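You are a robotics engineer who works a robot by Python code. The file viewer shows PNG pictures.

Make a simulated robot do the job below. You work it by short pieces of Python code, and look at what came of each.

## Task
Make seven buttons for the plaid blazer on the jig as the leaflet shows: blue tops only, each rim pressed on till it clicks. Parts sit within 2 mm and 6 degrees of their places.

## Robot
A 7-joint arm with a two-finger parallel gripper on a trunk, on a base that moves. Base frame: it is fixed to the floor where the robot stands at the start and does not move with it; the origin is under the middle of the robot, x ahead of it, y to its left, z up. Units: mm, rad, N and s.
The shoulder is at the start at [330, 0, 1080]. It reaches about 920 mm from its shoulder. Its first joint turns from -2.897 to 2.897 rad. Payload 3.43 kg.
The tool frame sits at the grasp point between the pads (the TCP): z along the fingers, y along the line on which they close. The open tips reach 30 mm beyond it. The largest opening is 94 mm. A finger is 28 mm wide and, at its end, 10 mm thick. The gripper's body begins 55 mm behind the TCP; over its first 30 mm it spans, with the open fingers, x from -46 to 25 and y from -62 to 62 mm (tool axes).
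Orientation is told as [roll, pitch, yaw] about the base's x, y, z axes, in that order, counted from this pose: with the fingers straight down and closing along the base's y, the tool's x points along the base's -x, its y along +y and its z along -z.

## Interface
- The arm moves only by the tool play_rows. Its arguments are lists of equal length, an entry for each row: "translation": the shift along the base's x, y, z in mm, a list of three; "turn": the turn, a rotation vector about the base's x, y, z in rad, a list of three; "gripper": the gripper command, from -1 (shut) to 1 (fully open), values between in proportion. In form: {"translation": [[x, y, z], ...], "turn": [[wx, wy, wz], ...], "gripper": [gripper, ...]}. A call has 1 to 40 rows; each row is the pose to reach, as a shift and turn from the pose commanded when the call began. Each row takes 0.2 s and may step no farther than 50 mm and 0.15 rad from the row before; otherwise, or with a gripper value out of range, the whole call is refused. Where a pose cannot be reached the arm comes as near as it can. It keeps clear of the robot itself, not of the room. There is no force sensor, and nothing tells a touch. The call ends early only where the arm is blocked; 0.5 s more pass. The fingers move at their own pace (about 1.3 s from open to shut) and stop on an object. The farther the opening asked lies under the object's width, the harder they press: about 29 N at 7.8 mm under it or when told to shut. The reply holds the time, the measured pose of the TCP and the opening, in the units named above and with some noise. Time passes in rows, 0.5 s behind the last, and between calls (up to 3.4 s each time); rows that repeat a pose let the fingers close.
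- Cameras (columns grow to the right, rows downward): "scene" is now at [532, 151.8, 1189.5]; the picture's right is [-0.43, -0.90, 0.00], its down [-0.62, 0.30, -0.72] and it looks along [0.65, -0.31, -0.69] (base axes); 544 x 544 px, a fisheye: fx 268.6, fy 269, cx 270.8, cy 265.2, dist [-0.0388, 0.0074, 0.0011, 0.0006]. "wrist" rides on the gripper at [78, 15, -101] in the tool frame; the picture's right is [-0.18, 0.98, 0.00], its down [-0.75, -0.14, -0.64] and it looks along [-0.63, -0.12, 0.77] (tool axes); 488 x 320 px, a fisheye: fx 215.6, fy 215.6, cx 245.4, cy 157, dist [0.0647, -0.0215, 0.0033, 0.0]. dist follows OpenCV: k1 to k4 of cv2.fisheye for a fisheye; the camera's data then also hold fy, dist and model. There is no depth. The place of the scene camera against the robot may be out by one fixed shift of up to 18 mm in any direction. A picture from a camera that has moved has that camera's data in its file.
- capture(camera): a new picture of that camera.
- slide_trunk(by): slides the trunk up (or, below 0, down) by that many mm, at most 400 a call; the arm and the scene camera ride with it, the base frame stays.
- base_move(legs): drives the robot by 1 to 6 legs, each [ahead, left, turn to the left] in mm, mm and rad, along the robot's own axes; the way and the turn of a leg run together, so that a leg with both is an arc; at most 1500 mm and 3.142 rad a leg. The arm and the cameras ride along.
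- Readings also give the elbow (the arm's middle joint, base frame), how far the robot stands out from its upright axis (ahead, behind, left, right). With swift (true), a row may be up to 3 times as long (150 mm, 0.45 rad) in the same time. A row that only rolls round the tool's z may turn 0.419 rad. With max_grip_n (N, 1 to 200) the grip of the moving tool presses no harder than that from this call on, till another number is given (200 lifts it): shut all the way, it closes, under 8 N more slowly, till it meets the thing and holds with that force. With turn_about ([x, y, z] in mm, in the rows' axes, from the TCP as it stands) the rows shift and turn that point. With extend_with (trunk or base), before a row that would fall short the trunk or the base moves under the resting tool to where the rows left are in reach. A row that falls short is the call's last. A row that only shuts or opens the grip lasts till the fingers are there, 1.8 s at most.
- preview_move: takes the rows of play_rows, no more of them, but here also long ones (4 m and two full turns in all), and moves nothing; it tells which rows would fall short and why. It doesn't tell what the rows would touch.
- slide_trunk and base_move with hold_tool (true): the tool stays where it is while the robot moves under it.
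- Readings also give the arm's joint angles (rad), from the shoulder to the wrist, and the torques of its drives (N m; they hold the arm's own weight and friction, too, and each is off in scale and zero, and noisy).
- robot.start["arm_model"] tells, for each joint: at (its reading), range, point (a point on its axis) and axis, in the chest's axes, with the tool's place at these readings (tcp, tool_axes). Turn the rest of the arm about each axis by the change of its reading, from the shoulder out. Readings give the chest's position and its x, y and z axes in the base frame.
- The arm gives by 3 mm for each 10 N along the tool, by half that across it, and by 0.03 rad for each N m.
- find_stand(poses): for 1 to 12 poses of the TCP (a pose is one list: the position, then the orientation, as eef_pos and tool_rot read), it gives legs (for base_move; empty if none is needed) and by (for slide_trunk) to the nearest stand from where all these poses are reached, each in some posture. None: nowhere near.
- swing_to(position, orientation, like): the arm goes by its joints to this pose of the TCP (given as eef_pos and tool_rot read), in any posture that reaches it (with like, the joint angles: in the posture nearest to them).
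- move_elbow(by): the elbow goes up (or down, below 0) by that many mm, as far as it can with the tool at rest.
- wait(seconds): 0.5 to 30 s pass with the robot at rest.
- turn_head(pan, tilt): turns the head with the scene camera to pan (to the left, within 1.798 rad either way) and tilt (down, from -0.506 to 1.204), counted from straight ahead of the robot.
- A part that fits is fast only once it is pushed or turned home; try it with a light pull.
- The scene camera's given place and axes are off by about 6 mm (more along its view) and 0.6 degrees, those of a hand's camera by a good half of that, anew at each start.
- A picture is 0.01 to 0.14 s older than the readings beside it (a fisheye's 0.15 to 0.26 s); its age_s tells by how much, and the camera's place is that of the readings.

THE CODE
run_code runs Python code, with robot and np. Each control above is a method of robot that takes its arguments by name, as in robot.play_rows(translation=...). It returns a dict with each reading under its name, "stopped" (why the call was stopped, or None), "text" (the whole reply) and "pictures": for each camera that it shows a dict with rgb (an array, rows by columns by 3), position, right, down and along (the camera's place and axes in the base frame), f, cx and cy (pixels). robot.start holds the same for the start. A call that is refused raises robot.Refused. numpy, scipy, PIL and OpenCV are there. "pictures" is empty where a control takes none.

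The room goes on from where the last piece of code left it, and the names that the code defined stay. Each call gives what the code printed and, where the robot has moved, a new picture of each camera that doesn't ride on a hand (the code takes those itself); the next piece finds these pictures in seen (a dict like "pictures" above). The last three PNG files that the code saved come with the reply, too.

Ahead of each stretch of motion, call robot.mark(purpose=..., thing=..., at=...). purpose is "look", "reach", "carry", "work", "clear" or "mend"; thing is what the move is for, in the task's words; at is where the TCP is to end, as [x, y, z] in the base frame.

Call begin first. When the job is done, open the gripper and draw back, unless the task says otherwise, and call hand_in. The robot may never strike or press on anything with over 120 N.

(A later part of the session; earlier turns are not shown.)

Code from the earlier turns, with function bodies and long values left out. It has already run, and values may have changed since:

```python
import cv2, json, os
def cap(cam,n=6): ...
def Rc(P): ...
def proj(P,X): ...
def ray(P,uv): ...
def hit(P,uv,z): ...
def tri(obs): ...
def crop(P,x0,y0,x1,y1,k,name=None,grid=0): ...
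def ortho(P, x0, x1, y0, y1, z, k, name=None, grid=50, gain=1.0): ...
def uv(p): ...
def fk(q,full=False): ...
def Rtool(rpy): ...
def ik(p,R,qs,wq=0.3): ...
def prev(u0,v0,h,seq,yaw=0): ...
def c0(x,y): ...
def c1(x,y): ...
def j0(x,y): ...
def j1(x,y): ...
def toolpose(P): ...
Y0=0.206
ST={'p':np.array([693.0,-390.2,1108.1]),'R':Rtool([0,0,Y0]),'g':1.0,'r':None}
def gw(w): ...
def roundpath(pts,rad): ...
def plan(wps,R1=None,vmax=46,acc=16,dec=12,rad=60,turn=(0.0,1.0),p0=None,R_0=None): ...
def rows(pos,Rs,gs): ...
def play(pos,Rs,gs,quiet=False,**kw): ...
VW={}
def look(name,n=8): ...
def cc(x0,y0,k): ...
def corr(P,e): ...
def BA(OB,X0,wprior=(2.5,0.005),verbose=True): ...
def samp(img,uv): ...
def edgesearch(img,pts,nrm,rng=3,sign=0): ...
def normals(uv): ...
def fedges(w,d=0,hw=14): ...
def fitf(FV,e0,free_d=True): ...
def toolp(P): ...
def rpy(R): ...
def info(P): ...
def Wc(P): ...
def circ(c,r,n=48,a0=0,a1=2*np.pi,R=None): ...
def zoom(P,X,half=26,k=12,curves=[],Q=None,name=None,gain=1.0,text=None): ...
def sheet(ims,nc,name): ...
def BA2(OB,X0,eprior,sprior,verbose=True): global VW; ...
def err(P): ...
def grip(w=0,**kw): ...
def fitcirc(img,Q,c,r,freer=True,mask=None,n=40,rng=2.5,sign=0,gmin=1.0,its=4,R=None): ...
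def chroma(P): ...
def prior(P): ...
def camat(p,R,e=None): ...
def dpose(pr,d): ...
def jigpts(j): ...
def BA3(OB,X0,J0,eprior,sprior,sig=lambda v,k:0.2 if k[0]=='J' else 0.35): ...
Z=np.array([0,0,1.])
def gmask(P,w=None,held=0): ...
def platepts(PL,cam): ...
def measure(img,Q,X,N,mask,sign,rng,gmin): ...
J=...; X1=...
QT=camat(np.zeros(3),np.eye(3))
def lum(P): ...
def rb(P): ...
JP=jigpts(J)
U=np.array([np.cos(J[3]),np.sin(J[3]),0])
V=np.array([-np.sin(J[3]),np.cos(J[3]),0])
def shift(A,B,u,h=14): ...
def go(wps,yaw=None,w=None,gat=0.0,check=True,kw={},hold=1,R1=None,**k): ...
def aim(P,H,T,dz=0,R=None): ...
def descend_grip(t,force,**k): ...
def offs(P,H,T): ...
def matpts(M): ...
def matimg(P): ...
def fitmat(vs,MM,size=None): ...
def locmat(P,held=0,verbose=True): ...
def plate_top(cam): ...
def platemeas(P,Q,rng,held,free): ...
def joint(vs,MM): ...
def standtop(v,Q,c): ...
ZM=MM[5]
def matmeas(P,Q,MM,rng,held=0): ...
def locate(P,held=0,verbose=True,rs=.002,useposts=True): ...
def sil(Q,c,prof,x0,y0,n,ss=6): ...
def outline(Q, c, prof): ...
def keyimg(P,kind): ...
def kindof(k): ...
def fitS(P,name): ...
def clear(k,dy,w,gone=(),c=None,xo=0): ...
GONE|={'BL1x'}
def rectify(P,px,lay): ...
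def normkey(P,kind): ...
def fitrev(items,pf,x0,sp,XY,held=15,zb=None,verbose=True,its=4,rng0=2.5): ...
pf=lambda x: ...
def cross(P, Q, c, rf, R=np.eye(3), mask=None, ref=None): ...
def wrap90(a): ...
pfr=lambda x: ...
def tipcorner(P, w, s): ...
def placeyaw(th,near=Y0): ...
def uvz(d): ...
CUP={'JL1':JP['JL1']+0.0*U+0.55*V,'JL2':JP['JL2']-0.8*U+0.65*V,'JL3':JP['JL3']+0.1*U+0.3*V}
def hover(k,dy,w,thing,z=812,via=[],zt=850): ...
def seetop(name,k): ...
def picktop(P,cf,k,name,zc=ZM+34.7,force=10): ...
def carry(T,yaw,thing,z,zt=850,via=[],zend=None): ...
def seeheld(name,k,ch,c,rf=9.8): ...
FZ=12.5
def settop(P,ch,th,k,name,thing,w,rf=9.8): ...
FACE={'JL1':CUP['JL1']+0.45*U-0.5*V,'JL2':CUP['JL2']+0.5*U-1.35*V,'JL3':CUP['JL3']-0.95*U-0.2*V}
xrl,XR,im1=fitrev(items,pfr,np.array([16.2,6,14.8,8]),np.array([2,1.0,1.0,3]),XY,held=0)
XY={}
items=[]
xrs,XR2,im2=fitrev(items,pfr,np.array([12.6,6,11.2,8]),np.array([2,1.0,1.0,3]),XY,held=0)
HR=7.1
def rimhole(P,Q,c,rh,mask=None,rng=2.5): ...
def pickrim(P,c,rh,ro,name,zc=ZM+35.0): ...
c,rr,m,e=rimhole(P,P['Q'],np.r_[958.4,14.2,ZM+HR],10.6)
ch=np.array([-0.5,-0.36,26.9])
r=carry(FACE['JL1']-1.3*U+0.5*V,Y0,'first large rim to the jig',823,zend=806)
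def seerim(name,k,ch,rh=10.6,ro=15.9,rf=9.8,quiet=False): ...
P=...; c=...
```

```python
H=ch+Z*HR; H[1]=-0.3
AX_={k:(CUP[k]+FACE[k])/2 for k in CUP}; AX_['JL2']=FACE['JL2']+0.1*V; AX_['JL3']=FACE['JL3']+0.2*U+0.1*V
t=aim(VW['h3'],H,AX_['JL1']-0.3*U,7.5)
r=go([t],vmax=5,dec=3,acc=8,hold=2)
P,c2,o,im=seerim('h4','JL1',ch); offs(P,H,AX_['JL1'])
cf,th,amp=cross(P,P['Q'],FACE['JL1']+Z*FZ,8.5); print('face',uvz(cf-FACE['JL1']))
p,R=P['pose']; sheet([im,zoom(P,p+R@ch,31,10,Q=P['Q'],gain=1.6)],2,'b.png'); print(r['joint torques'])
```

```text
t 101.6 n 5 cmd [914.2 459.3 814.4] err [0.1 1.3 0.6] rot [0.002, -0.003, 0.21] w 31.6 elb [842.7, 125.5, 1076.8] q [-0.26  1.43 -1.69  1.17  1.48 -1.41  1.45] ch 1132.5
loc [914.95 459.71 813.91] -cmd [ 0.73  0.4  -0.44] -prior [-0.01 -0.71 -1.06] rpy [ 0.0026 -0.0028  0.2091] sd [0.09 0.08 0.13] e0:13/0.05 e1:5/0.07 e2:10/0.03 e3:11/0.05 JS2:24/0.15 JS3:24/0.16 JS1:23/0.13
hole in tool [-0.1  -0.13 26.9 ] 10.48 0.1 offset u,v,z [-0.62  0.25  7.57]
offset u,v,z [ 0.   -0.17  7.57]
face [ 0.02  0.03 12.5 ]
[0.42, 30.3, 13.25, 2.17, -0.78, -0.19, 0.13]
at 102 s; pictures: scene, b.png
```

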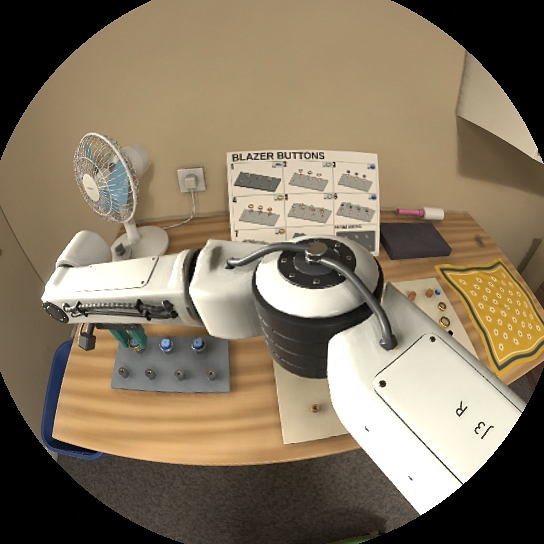

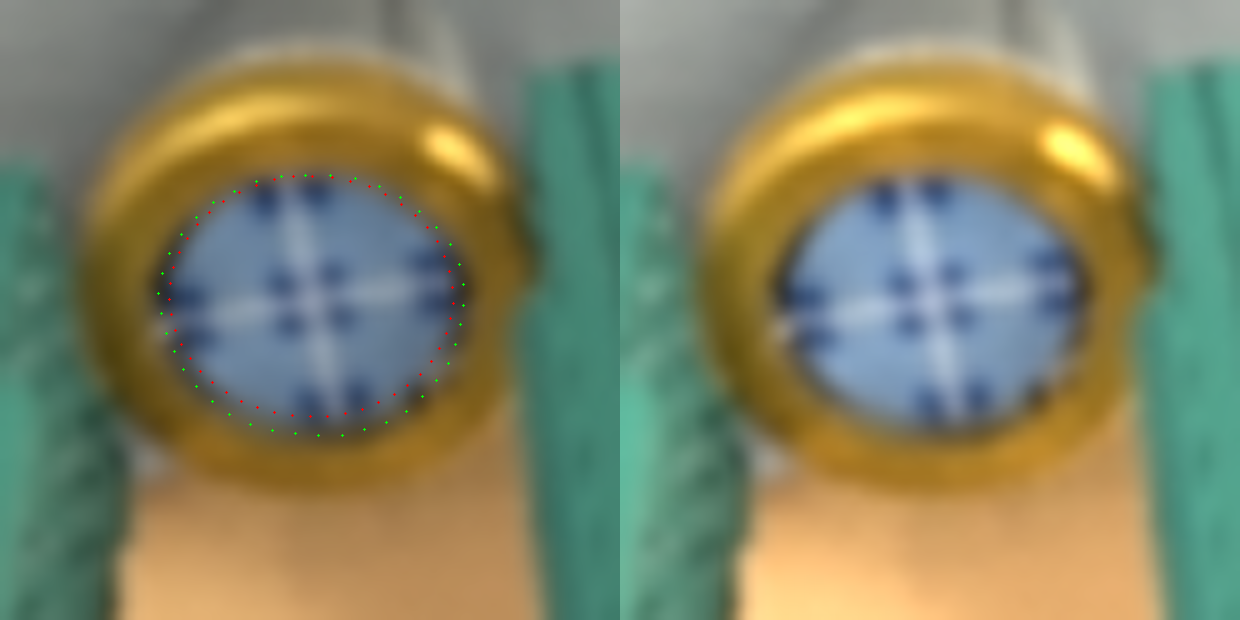

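```python
robot.mark(purpose='work',thing='press first large rim home',at=[915,459,805])
P0=VW['h4']; z0=ST['p'][2]-7.57   # commanded height at which the free rim's underside is level with the post top
def state(name,k,H,rf=9.8,ro=15.9,ref=None):
    P=look(name,4); p,R=locate(P,held=ro+1,verbose=False); o=uvz(p+R@H-AX_[k])
    cf,th,amp=cross(P,P['Q'],FACE[k]+Z*FZ,rf*0.9); ft,_,_=cross(P,QT,(cf-p)@R,rf*.9)
    sl=''
    if ref is not None:
        a=lambda P_:np.clip(100*(P_['rgbf'][...,0]-P_['rgbf'][...,2])/P_['rgbf'][20:150].mean(),0,None).astype(np.float32)
        u=proj(QT,H-Z*5)[0]; x,y=int(u[0]),int(u[1]); h=int(ro*1.5); mk=np.zeros((2*h,2*h),np.uint8)
        w=np.array([[1,0,x-h],[0,1,y-h]],np.float32)
        try: cc_,w=cv2.findTransformECC(a(ref)[y-h:y+h-6,x-h:x+h],a(P),w,cv2.MOTION_TRANSLATION,(3,100,1e-5),None,1); sl='rim px shift %s'%(w[:,2]-[x-h,y-h]).round(2)
        except Exception as e: sl='ecc failed'
    r=ST['r']; print(name,'cmd %.1f'%(ST['p'][2]-z0),'rim',o,'give %.1f'%(o[2]-(ST['p'][2]-z0)),'rpy',rpy(R).round(4),'face',uvz(cf-FACE[k])[:2],'ang %.1f'%np.degrees(wrap90(th-J[3])),'face px',proj(P['Q'],cf)[0].round(2),sl,'w',r['gripper_width'],'tq',r['joint torques'][1:3])
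    return P,o,zoom(P,H-Z*6,32,10,Q=QT,gain=1.5,text=name)
r=go([np.r_[ST['p'][:2]+0.1*V[:2]-0.2*U[:2],z0-2]],vmax=3,dec=3,acc=5,hold=2)
P,o,im=state('h5','JL1',H,ref=P0)
sheet([zoom(P0,H-Z*6,32,10,Q=QT,gain=1.5),im],2,'b.png')
```

```text
t 102.9 n 6 cmd [914.  459.4 804.8] err [0.2 0.7 1.7] rot [0.002, -0.001, 0.21] w 31.6 elb [837.8, 127.4, 1069.8] q [-0.26  1.42 -1.69  1.16  1.47 -1.4   1.44] ch 1132.6
h5 cmd -2.0 rim [-0.43 -0.33 -0.26] give 1.7 rpy [ 0.0033 -0.0014  0.2098] face [-1.33 -0.04] ang -1.8 face px [241.42 130.65] rim px shift [-0.04 -0.54] w 31.6 tq [26.66, 11.5]
at 103 s; pictures: scene, b.png
```

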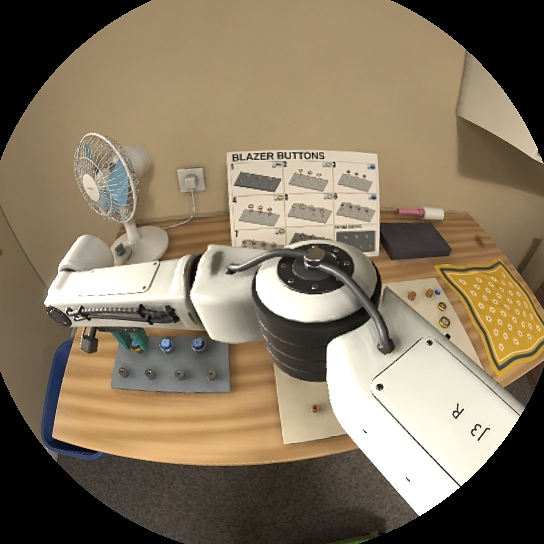

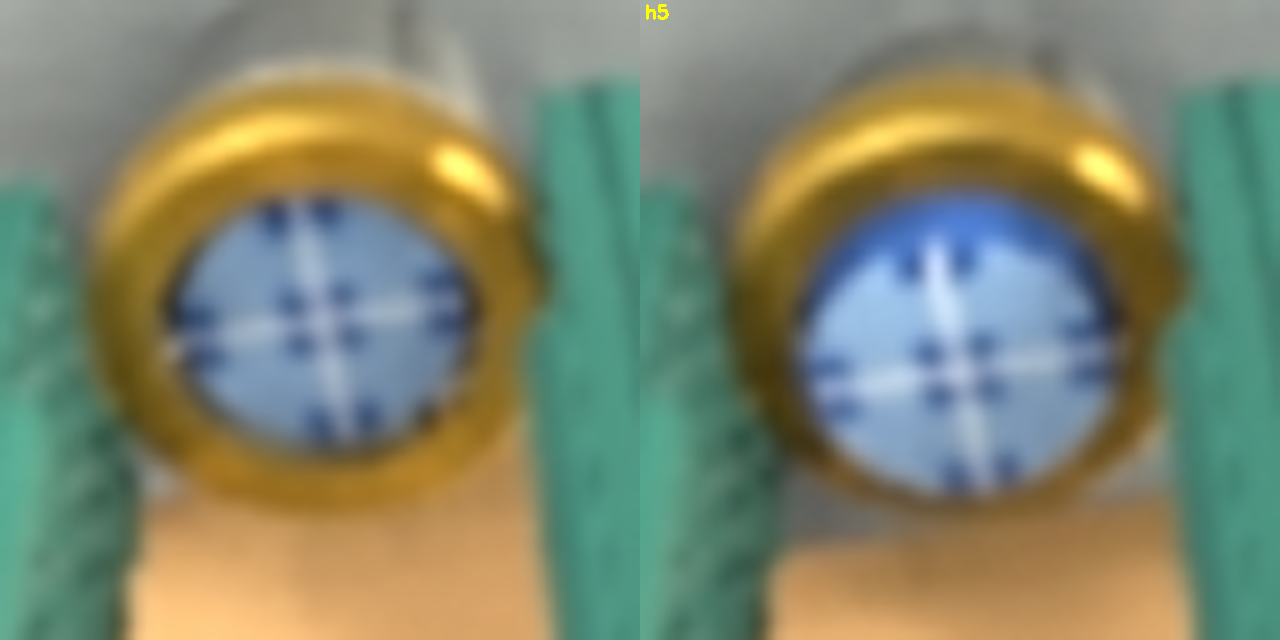

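```python
r=go([np.r_[ST['p'][:2]+0.5*U[:2],z0-6.5]],vmax=2,dec=3,acc=5,hold=2)
P,o,im2=state('h6','JL1',H,ref=P0)
sheet([im,im2],2,'b.png')
```

```text
t 104.0 n 5 cmd [914.5 459.5 800.3] err [-0.1  0.8  6.1] rot [0.002, -0.001, 0.211] w 31.7 elb [836.7, 130.5, 1069.9] q [-0.27  1.41 -1.69  1.16  1.47 -1.4   1.44] ch 1132.7
h6 cmd -6.5 rim [-0.24 -0.15 -0.32] give 6.2 rpy [ 0.0015 -0.0008  0.2104] face [-1.16  0.13] ang -1.7 face px [241.37 130.67] rim px shift [-0.12 -0.54] w 31.7 tq [21.72, 7.97]
at 104 s; pictures: scene, b.png
```

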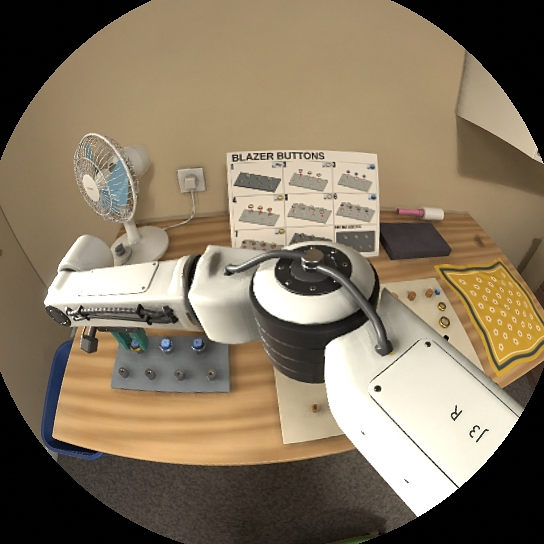

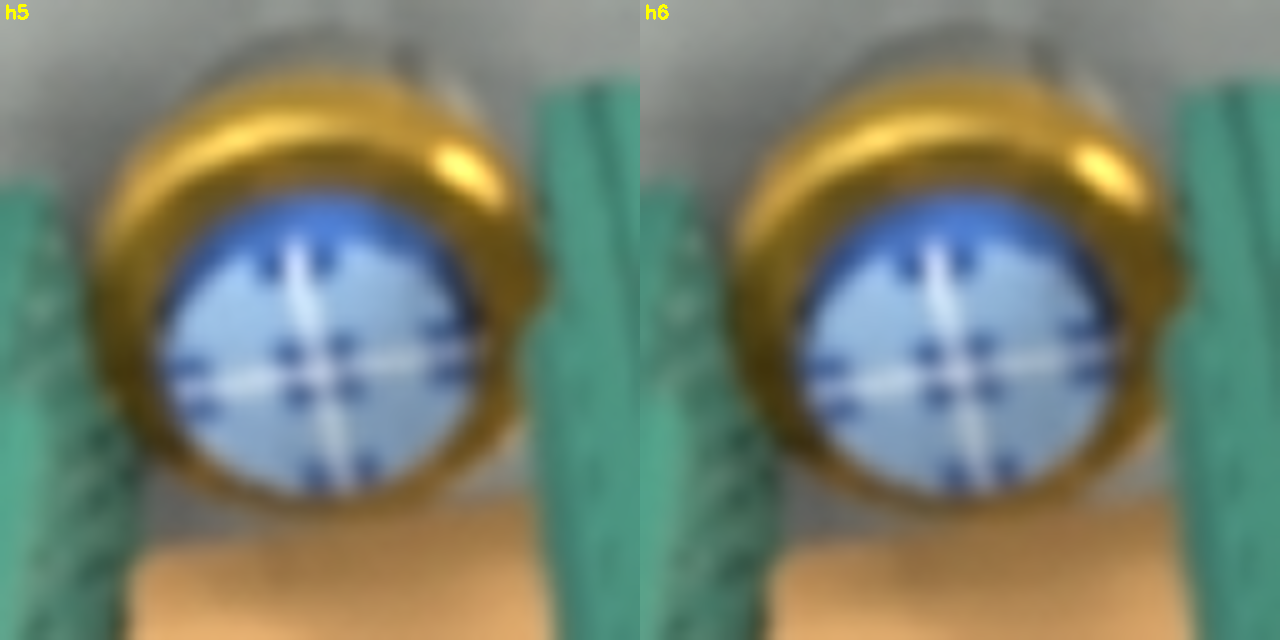

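```python
r=go([np.r_[ST['p'][:2]+0.2*U[:2],z0-11]],vmax=2,dec=3,acc=5,hold=2)
P,o,im3=state('h7','JL1',H,ref=P0)
sheet([im2,im3],2,'b.png')
```

```text
t 105.1 n 5 cmd [914.7 459.5 795.8] err [1.4 0.8 7.1] rot [0.002, -0.003, 0.21] w 31.5 elb [838.3, 130.8, 1069.1] q [-0.27  1.43 -1.71  1.15  1.5  -1.38  1.44] ch 1129.5
h7 cmd -11.0 rim [ 0.57 -0.1  -4.22] give 6.8 rpy [ 0.0022 -0.0016  0.2086] face [-0.98  0.2 ] ang -1.5 face px [241.13 133.21] rim px shift [-0.23  1.11] w 31.5 tq [20.78, 7.35]
at 105 s; pictures: scene, b.png
```

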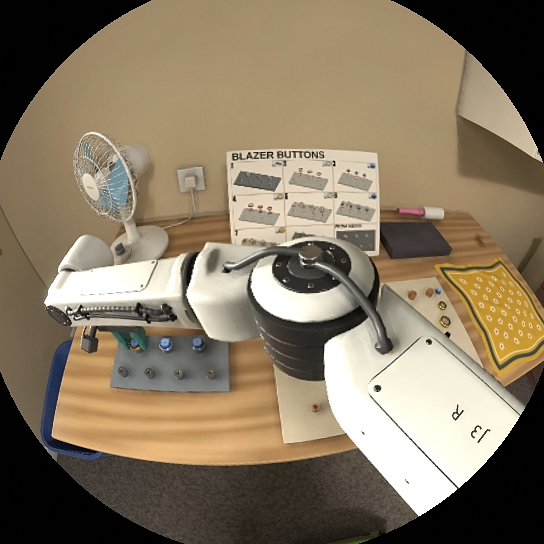

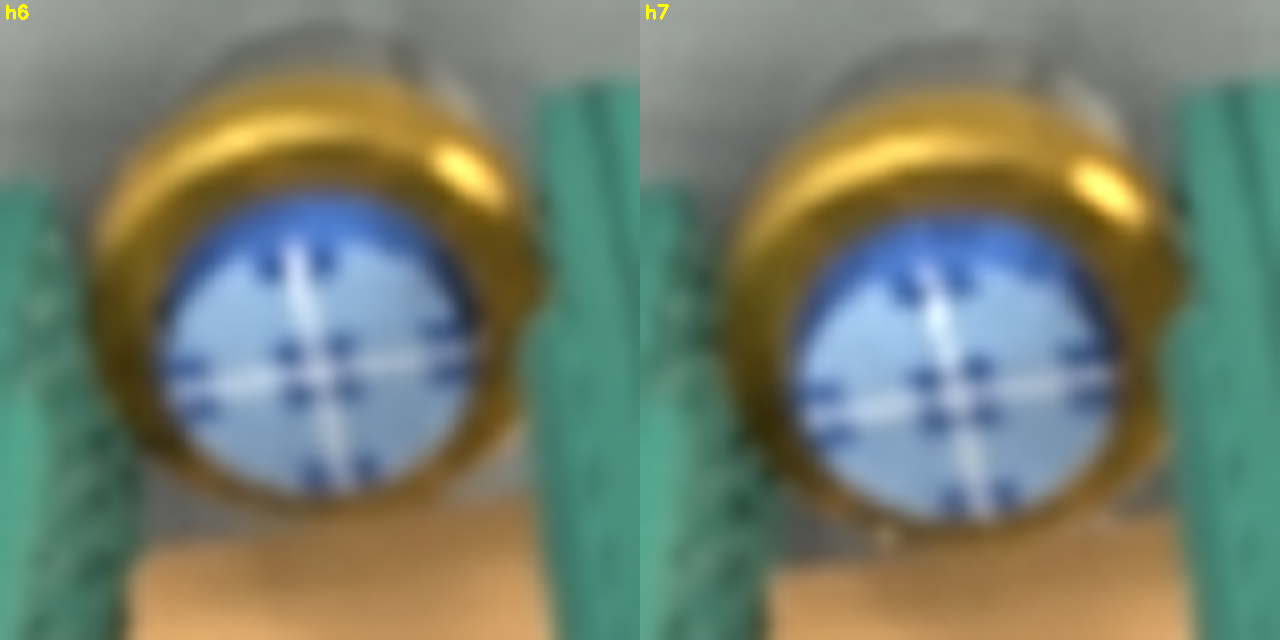

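```python
robot.mark(purpose='work',thing='light pull on first large rim',at=[915,459,806])
r=go([np.r_[ST['p'][:2]-0.3*U[:2],z0-0.8]],vmax=4,dec=3,acc=5,hold=2)
P,o,im4=state('h8','JL1',H,ref=P0)
sheet([im3,im4],2,'b.png')
```

```text
t 106.4 n 6 cmd [914.4 459.5 806. ] err [ 0.7  0.4 -0.8] rot [0.002, -0.003, 0.21] w 31.4 elb [837.8, 129.5, 1073.1] q [-0.27  1.43 -1.71  1.16  1.49 -1.39  1.44] ch 1129.3
h8 cmd -0.8 rim [ 0.25 -0.06 -1.12] give -0.3 rpy [ 0.002  -0.0017  0.2092] face [ 0.77 -0.23] ang -1.4 face px [241.15 133.26] rim px shift [-0.32  1.14] w 31.4 tq [29.86, 12.82]
at 106 s; pictures: scene, b.png
```

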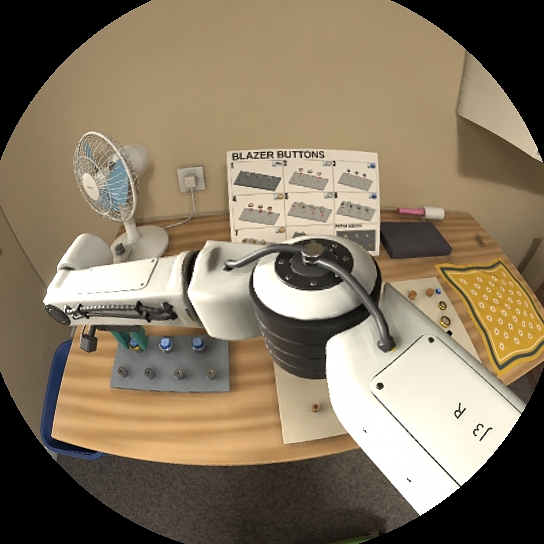

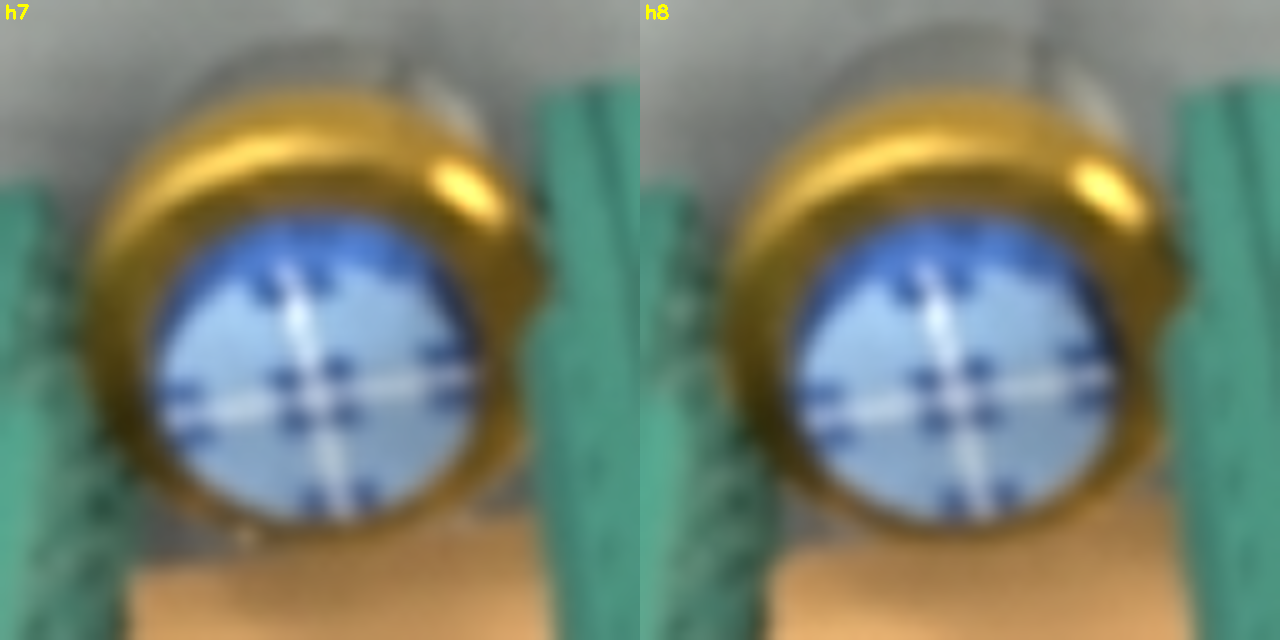

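```python
r=go([np.r_[ST['p'][:2]+0.5*U[:2],z0-4.0]],vmax=3,dec=3,acc=5,hold=1)
robot.mark(purpose='clear',thing='first large button',at=(ST['p']+[0,0,30]).round().tolist())
r=grip(44)
def seedone(name,k,rf=9.8,ro=15.9):
    P=look(name,4); p,R=locate(P,verbose=False); cf,th,amp=cross(P,P['Q'],JP[k]+Z*FZ,rf); print(k,'face from post',uvz(cf-JP[k]),'angle',np.degrees(wrap90(th-J[3])).round(1),amp.round(3))
    b=np.r_[cf[:2],JP[k][2]]
    return P,zoom(P,JP[k]+Z*6,30,11,[circ(cf,rf,24),circ(b,ro,24),circ(b+Z*7.7,ro-1.2,24)],Q=P['Q'],gain=1.4,text=k)
P,im=seedone('h9','JL1'); sheet([im],1,'b.png')
```

```text
t 107.1 n 3 cmd [914.9 459.6 802.8] err [-0.5  0.1  0.9] rot [0.002, -0.003, 0.21] w 31.4 elb [840.6, 128.3, 1068.6] q [-0.27  1.43 -1.71  1.16  1.49 -1.38  1.44] ch 1129.3
t 107.9 n 1 cmd [914.9 459.6 802.8] err [-0.3  0.3  0.5] rot [0.002, -0.001, 0.21] w 43.6 elb [840.6, 128.3, 1068.6] q [-0.27  1.43 -1.71  1.16  1.49 -1.38  1.44] ch 1129.3
JL1 face from post [-0.35 -0.17 12.5 ] angle -1.6 0.062
at 108 s; pictures: scene, b.png
```

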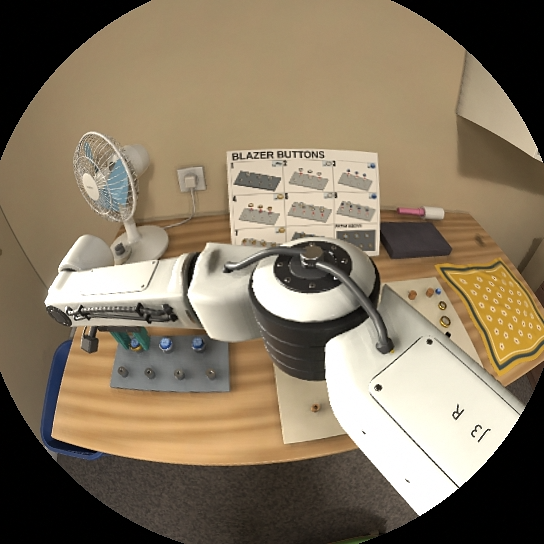

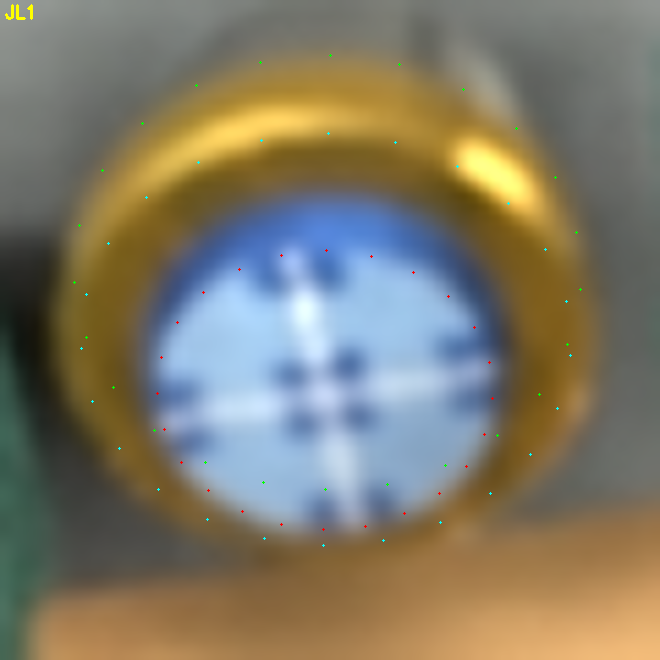

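```python
def seerimmat(name,k,rh,ro):
    P=look(name,6); P['pose']=prior(P); P['Q']=camat(*P['pose']); c=np.r_[X1[k][:2],ZM+HR]
    a=P['rgbf']*100/P['rgbf'][20:150].mean(); key=np.clip(a[...,0]*.74-a[...,2]-15,0,15); u=proj(P['Q'],c)[0]; yy,xx=np.mgrid[:320,:488]
    for i in range(6): wv=key*(np.hypot(xx-u[0],yy-u[1])<ro*1.45+(5 if i<3 else 2)); u=np.array([(wv*xx).sum(),(wv*yy).sum()])/max(wv.sum(),1e-9)
    c0=hit(P['Q'],u,ZM+3)[0]; c2,rr,m,e=rimhole(P,P['Q'],np.r_[c0[:2],ZM+HR],rh,rng=3.5)
    print('pose-cmd',(P['pose'][0]-ST['p']).round(2),'hole',c2.round(2),round(rr,2),round(e,2),'from map',(c2-c).round(1))
    crop(P,0,0,488,320,2.5,'a.png',20); sheet([zoom(P,c2,26,11,[circ(c2-Z*HR,ro),m],Q=P['Q'],gain=1.3)],1,'c.png')
    return P,c2-Z*HR,(abs(rr-rh)<0.5 and e<0.3 and np.linalg.norm(c2-c)<6)
X1['RL2'][:2]=[1030.8,-189.6]; X1['RL3'][:2]=[1058.2,-255.3]
r=hover('RL2',0,None,'second large rim',z=812)
P,c,ok=seerimmat('i1','RL2',10.6,15.9)
if ok: ch=pickrim(P,c,10.6,15.9,'i2')
```

```text
t 112.4 n 22 cmd [1030.8 -189.6  812. ] err [ 0.1  0.9 -0.6] rot [0.002, -0.001, 0.21] w 43.6 elb [751.7, -371.8, 1109.4] q [ 1.23  1.54 -1.87  1.89  1.44 -1.3   0.68] ch 1131.5
pose-cmd [ 0.29  0.44 -0.28] hole [1031.13 -188.28  761.4 ] 10.73 0.09 from map [0.3 1.3 0. ]
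t 114.6 n 6 cmd [1030.8 -188.4  789.3] err [-0.8 -0.4 -0.9] rot [0.004, -0.001, 0.21] w 31.1 elb [754.3, -367.5, 1090.6] q [ 1.23  1.5  -1.9   1.87  1.4  -1.28  0.68] ch 1131.5
pose-cmd [-0.26 -0.28 -0.53] hole in tool [-0.09 -0.27 27.38] 10.69 0.1
at 115 s; pictures: scene, a.png, c.png, b.png
```

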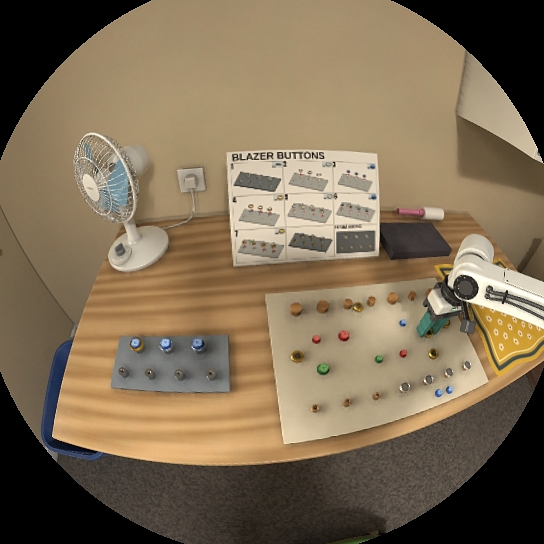

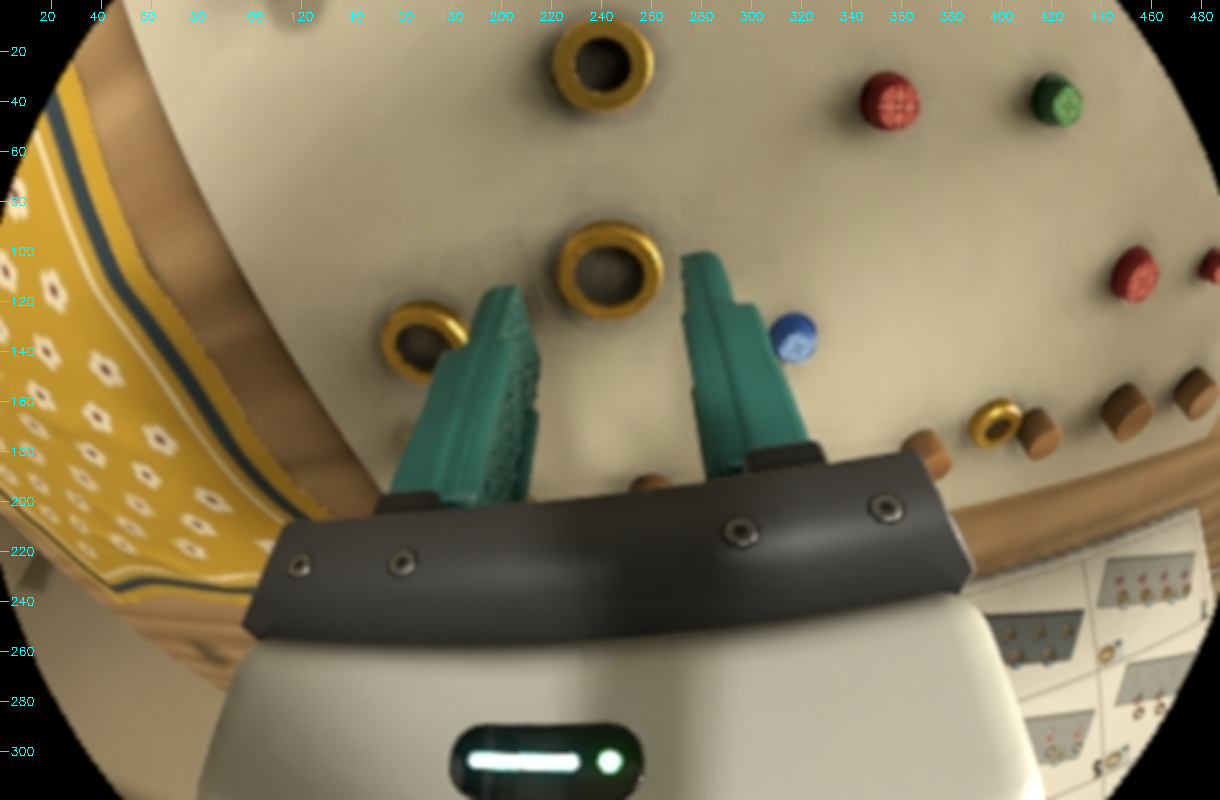

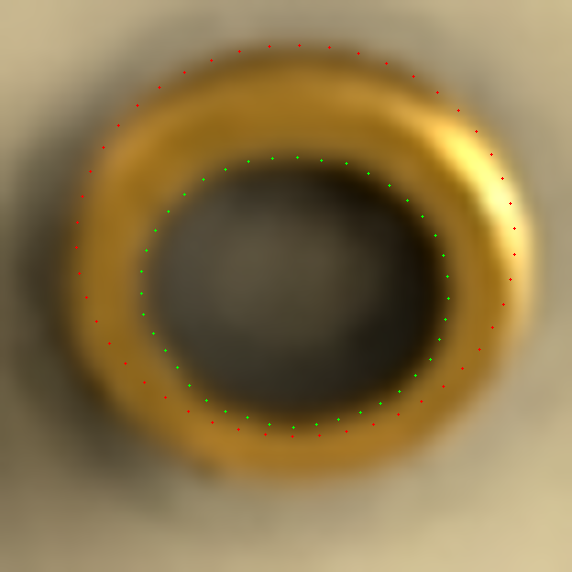

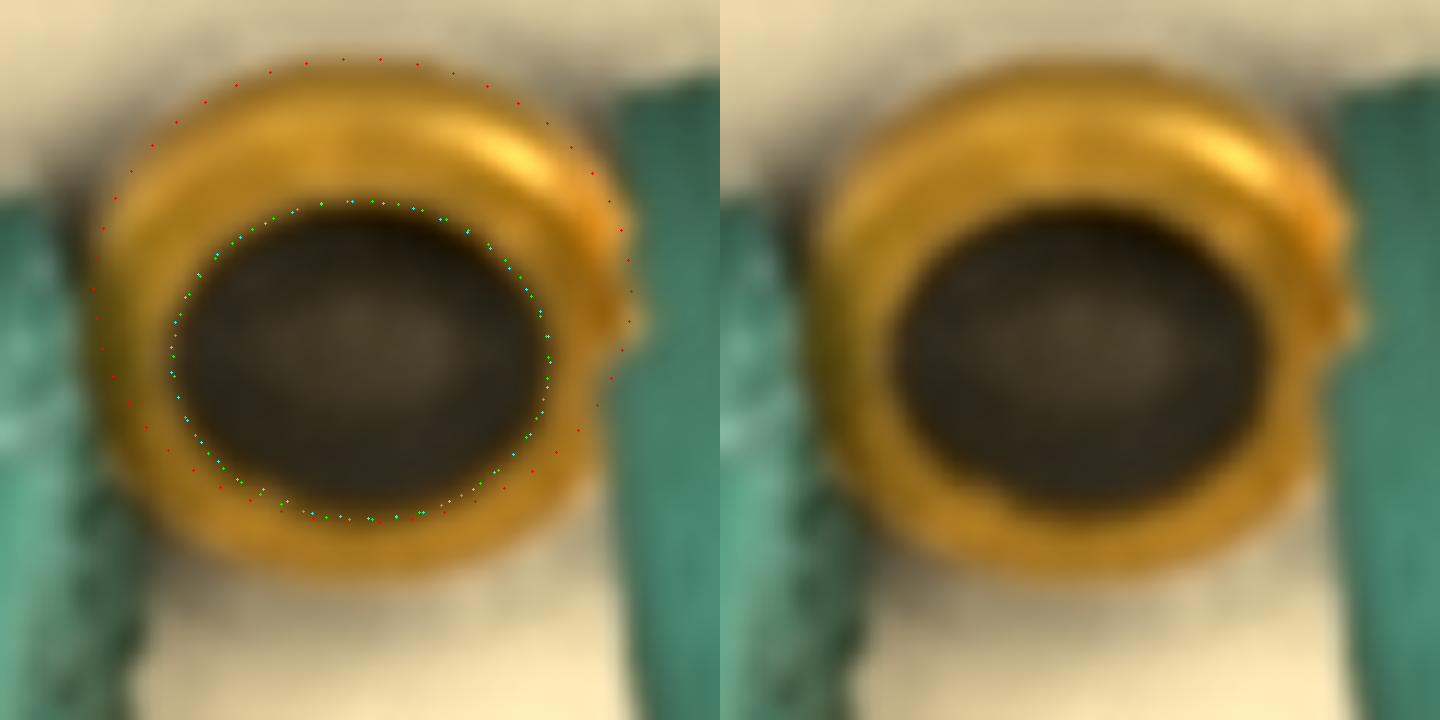

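```python
GONE.add('RL2'); H=ch+Z*HR+np.array([0.15,0,-0.25])
r=carry(AX_['JL2']-0.9*U+0.6*V,Y0,'second large rim to the jig',822,zend=806)
if r:
    P,c2,o,im=seerim('i3','JL2',ch); offs(P,H,AX_['JL2']); k='JL1'
    cf,th,amp=cross(P,P['Q'],JP[k]+Z*FZ,9.8); print(k,'face from post',uvz(cf-JP[k]),'angle',np.degrees(wrap90(th-J[3])),amp); b=np.r_[cf[:2],JP[k][2]]
    sheet([im,zoom(P,JP[k]+Z*6,28,11,[circ(cf,9.8,24),circ(b,15.9,24),circ(b+Z*7.7,14.7,24)],Q=P['Q'],gain=1.3)],2,'b.png')
```

```text
t 119.1 n 22 cmd [929.4 390.7 822. ] err [ 0.2  0.  -0.1] rot [0.004, -0.001, 0.21] w 31.1 elb [878.4, 53.2, 1083.9] q [-0.04  1.45 -1.72  1.46  1.47 -1.4   1.52] ch 1133.7
loc [930.03 390.39 821.84] -cmd [ 0.66 -0.31 -0.16] -prior [ 0.77 -0.07 -0.02] rpy [ 0.0047 -0.0004  0.2089] sd [0.09 0.1  0.08] e0:7/0.06 e1:5/0.10 e2:14/0.04 e3:11/0.07 JS2:21/0.25 JS3:24/0.13 JS4:24/0.20 JS1:15/0.04
hole in tool [-0.13 -0.23 27.38] 10.8 0.13 offset u,v,z [-0.18  0.19 15.02]
offset u,v,z [-0.37  0.05 15.27]
JL1 face from post [-0.18 -0.22 12.5 ] angle -1.0603605121904345 0.07895255409774452
at 119 s; pictures: scene, b.png
```

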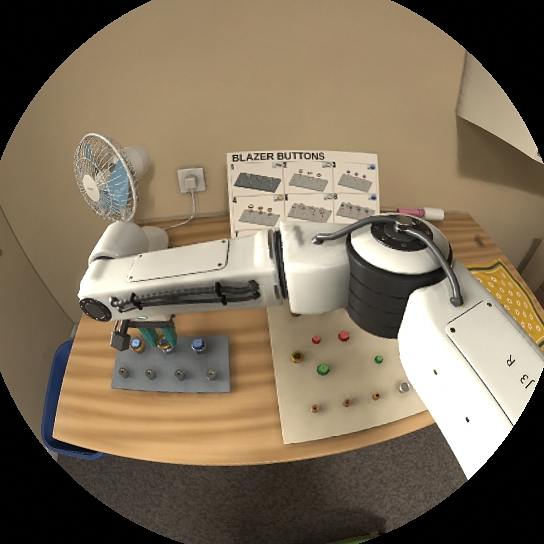

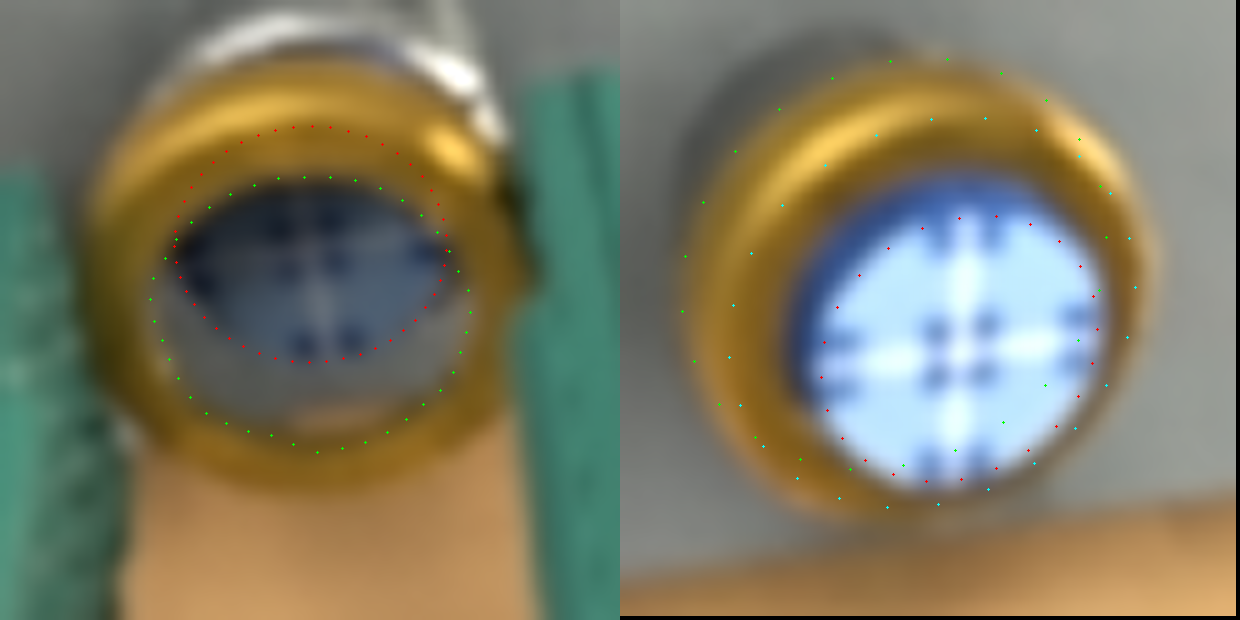

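```python
def press(P,H,k,name,thing,rf=9.8,ro=15.9,depth=5.8):
    global z0,P0
    P0=P; t=aim(P,H,AX_[k],0); z0=t[2]
    robot.mark(purpose='work',thing='press %s home'%thing,at=np.round(t).tolist())
    zs=ST['p'][2]-z0; zz=[z for z in np.interp(np.arange(1,7),[0,1,2,3,6],[zs,zs-2,zs-5,8.5,1.0])]+[-1.2,-3.2,-5.0,-depth,-depth,-depth]
    p0=ST['p'].copy(); pos=np.array([np.r_[p0[:2]+(t[:2]-p0[:2])*min(1,(i+1)/2)+U[:2]*0.4*np.clip(-z/5.8,0,1),z0+z] for i,z in enumerate(zz)])
    r=play(pos,[ST['R']]*len(pos),[ST['g']]*len(pos))
    return state(name,k,H,rf,ro,ref=P0)
def pull(o,k,name,thing,rf=9.8,ro=15.9):
    robot.mark(purpose='work',thing='light pull on %s'%thing,at=np.round(np.r_[ST['p'][:2],z0+o[2]+3]).tolist())
    r=go([np.r_[ST['p'][:2]-0.4*U[:2],z0+o[2]+3.2]],vmax=4,dec=3,acc=5,hold=2)
    return state(name,k,H,rf,ro,ref=P0)
def setdown(P,o,o2,k,name,thing,w,rf=9.8,ro=15.9):
    cf,th,amp=cross(P,P['Q'],JP[k]+Z*(FZ+o2[2]-o[2]),rf*.9); d=JP[k]-cf; d[2]=0; n=np.linalg.norm(d); d*=min(1,0.7/max(n,1e-6)); print('recentre',uvz(d))
    r=go([ST['p']+d-Z*(o2[2]-o[2]-0.2)],vmax=3,dec=3,acc=5,hold=1,quiet=True) if False else go([ST['p']+d-Z*(o2[2]-o[2]-0.2)],vmax=3,dec=3,acc=5,hold=1)
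    robot.mark(purpose='clear',thing=thing,at=(ST['p']+[0,0,30]).round().tolist())
    r=grip(w); return seedone(name,k,rf,ro)
P,o,im=press(P,H,'JL2','i4','second large rim')
sheet([im],1,'b.png')
```

```text
t 121.6 n 12 cmd [930.1 390.8 800.9] err [ 0.6 -0.1  5.1] rot [0.004, -0.001, 0.21] w 31.1 elb [876.3, 58.5, 1074.5] q [-0.05  1.42 -1.73  1.43  1.44 -1.39  1.5 ] ch 1133.9
i4 cmd -5.8 rim [ 0.48  0.28 -0.32] give 5.5 rpy [ 0.0038 -0.0002  0.2087] face [ 0.04 -0.15] ang -2.1 face px [240.52 130.23] rim px shift [-0.08 -0.49] w 31.1 tq [20.54, 8.68]
at 122 s; pictures: scene, b.png
```

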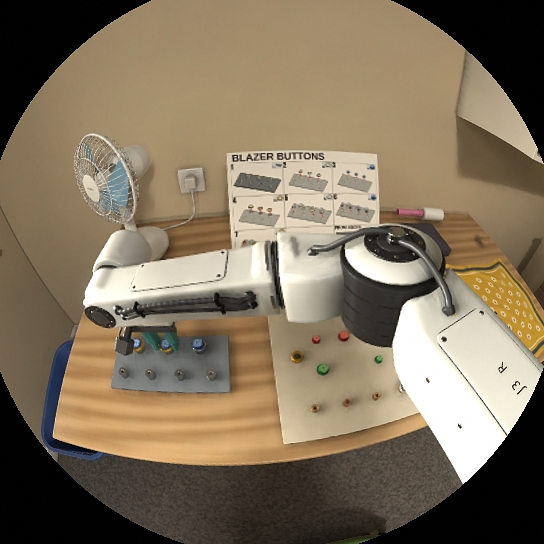

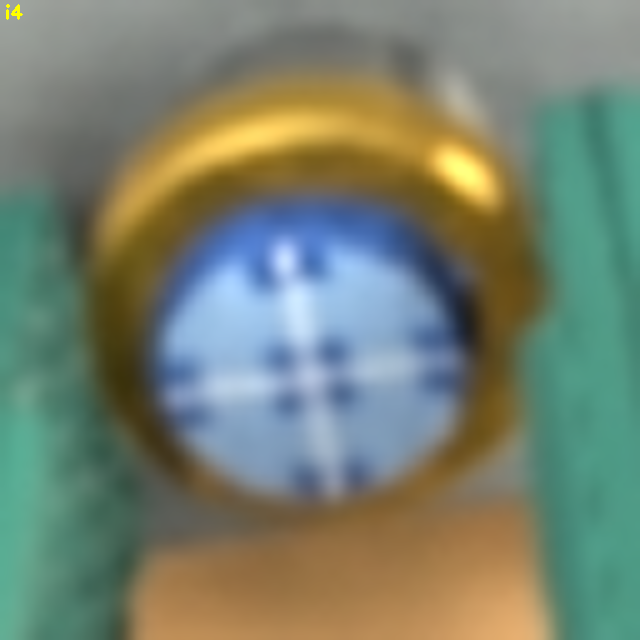

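```python
def facepx(P,k,rf=9.8):
    p,R=P['pose']; cf,th,amp=cross(P,QT,H-Z*(FZ+0.3),rf*.9); return proj(QT,cf)[0]
def pullcheck(P,o,k,name,thing,w,rf=9.8,ro=15.9):
    a=facepx(P,k,rf); P2,o2,im2=pull(o,k,name+'p',thing+' rim',rf,ro); b=facepx(P2,k,rf); print('lift %.1f'%(o2[2]-o[2]),'face moved in hand, px',(b-a).round(2))
    ims=[im2]
    if np.linalg.norm(b-a)<0.45 and o2[2]-o[2]>2:
        P3,im3=setdown(P2,o,o2,k,name+'d',thing+' button',w,rf,ro); ims.append(im3)
    else: print('NOT FAST?')
    sheet(ims,2,'b.png'); return P2,o2
P2,o2=pullcheck(P,o,'JL2','i5','second large',44)
```

```text
t 122.9 n 6 cmd [929.7 390.7 809.6] err [ 1.1 -0.4 -0.2] rot [0.005, -0.001, 0.21] w 31.1 elb [874.9, 53.9, 1075.4] q [-0.04  1.43 -1.72  1.44  1.45 -1.4   1.5 ] ch 1133.7
i5p cmd 2.9 rim [0.68 0.21 1.66] give -1.2 rpy [ 0.005  -0.0003  0.2089] face [ 1.53 -0.54] ang -1.8 face px [240.52 130.29] rim px shift [-0.11 -0.43] w 31.1 tq [27.75, 14.58]
lift 2.0 face moved in hand, px [-0.01  0.05]
NOT FAST?
at 123 s; pictures: scene, b.png
```

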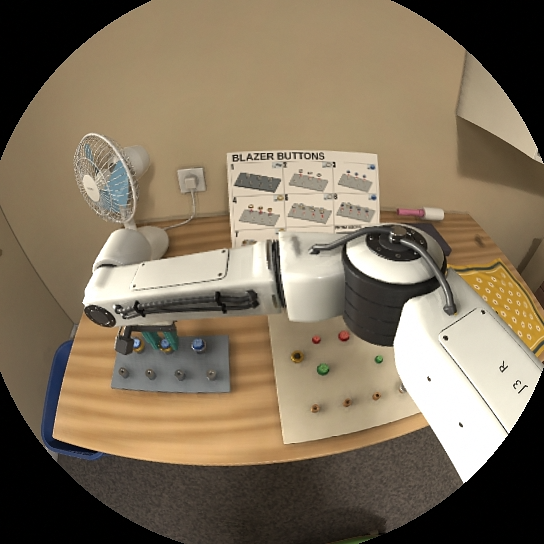

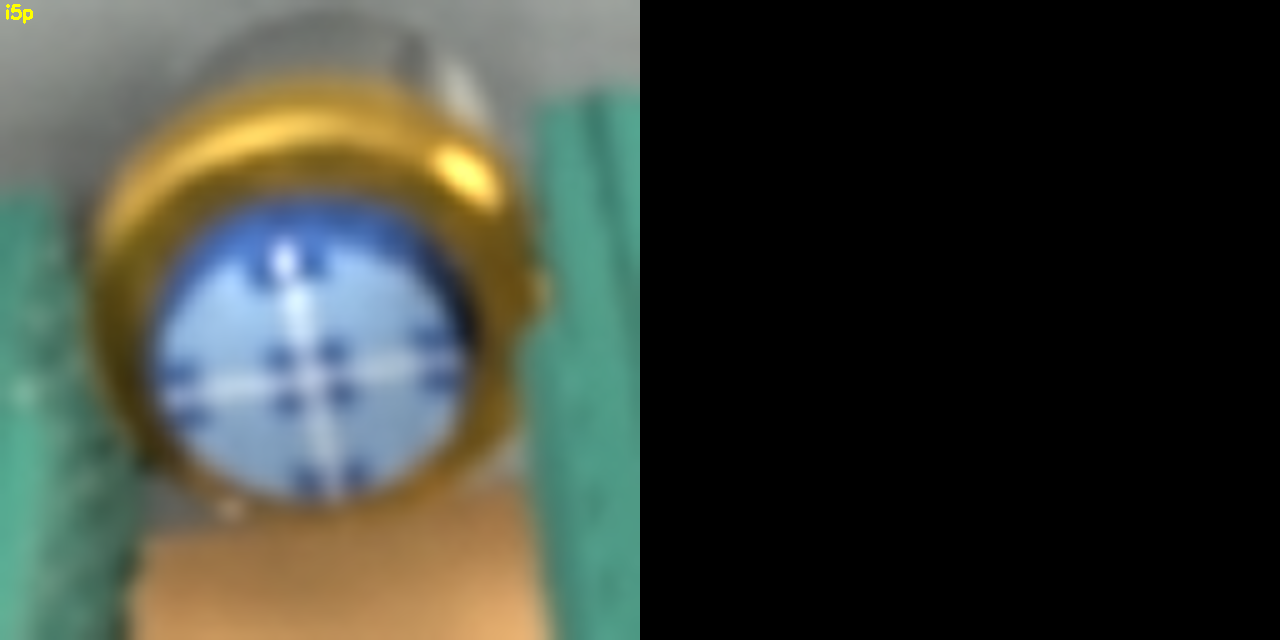

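```python
def setdown(P,o,o2,k,name,thing,w,rf=9.8,ro=15.9):
    d=JP[k]-(AX_[k]+U*(o2[0]-0.25)+V*o2[1]); d[2]=0; n=np.linalg.norm(d); d*=min(1,0.6/max(n,1e-6)); print('recentre',uvz(d))
    t=ST['p']+d; t[2]=z0+o[2]+0.2
    r=go([t],vmax=3,dec=3,acc=5,hold=1)
    robot.mark(purpose='clear',thing=thing,at=(ST['p']+[0,0,30]).round().tolist())
    r=grip(w); return seedone(name,k,rf,ro)
def pull(o,k,name,thing,rf=9.8,ro=15.9):
    robot.mark(purpose='work',thing='light pull on %s'%thing,at=np.round(np.r_[ST['p'][:2],z0+o[2]+3]).tolist())
    r=go([np.r_[ST['p'][:2]-0.4*U[:2],z0+o[2]+3.6]],vmax=4,dec=3,acc=5,hold=2)
    return state(name,k,H,rf,ro,ref=P0)
def pullcheck(P,o,k,name,thing,w,rf=9.8,ro=15.9):
    a=facepx(P,k,rf); P2,o2,im2=pull(o,k,name+'p',thing+' rim',rf,ro); b=facepx(P2,k,rf); print('lift %.1f'%(o2[2]-o[2]),'face moved in hand, px',(b-a).round(2))
    ims=[im2]
    if np.linalg.norm(b-a)<0.35 and o2[2]-o[2]>1.5:
        P3,im3=setdown(P2,o,o2,k,name+'d',thing+' button',w,rf,ro); ims.append(im3)
    else: print('NOT FAST?')
    sheet(ims,2,'b.png'); return P2,o2
P3,im3=setdown(P2,o,o2,'JL2','i6','second large button',44); sheet([im3],1,'b.png')
r=hover('RL3',0,None,'third large rim',z=812)
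P,c,ok=seerimmat('j1','RL3',10.6,15.9)
```

```text
recentre [-0.13  0.39  0.  ]
t 123.6 n 3 cmd [929.5 391.1 806.6] err [ 0.7 -0.5  1. ] rot [0.004, -0.003, 0.21] w 31.1 elb [874.7, 54.7, 1072.6] q [-0.04  1.42 -1.73  1.44  1.44 -1.4   1.51] ch 1133.7
t 124.4 n 1 cmd [929.5 391.1 806.6] err [-0.6 -0.1 -0.3] rot [0.004, -0.003, 0.21] w 44.4 elb [874.7, 54.7, 1072.6] q [-0.04  1.42 -1.73  1.44  1.44 -1.39  1.51] ch 1133.7
JL2 face from post [-0.63 -0.55 12.5 ] angle -1.8 0.061
t 128.9 n 22 cmd [1058.2 -255.3  812. ] err [ 0.1 -0.3  0. ] rot [0.0, 0.002, 0.209] w 44.4 elb [747.9, -372.0, 1106.4] q [ 1.25  1.54 -1.85  1.7   1.5  -1.3   0.47] ch 1130.0
pose-cmd [ 0.29 -0.29 -0.31] hole [1058.76 -253.96  761.4 ] 10.65 0.07 from map [0.6 1.3 0. ]
at 129 s; pictures: scene, b.png, a.png, c.png
```

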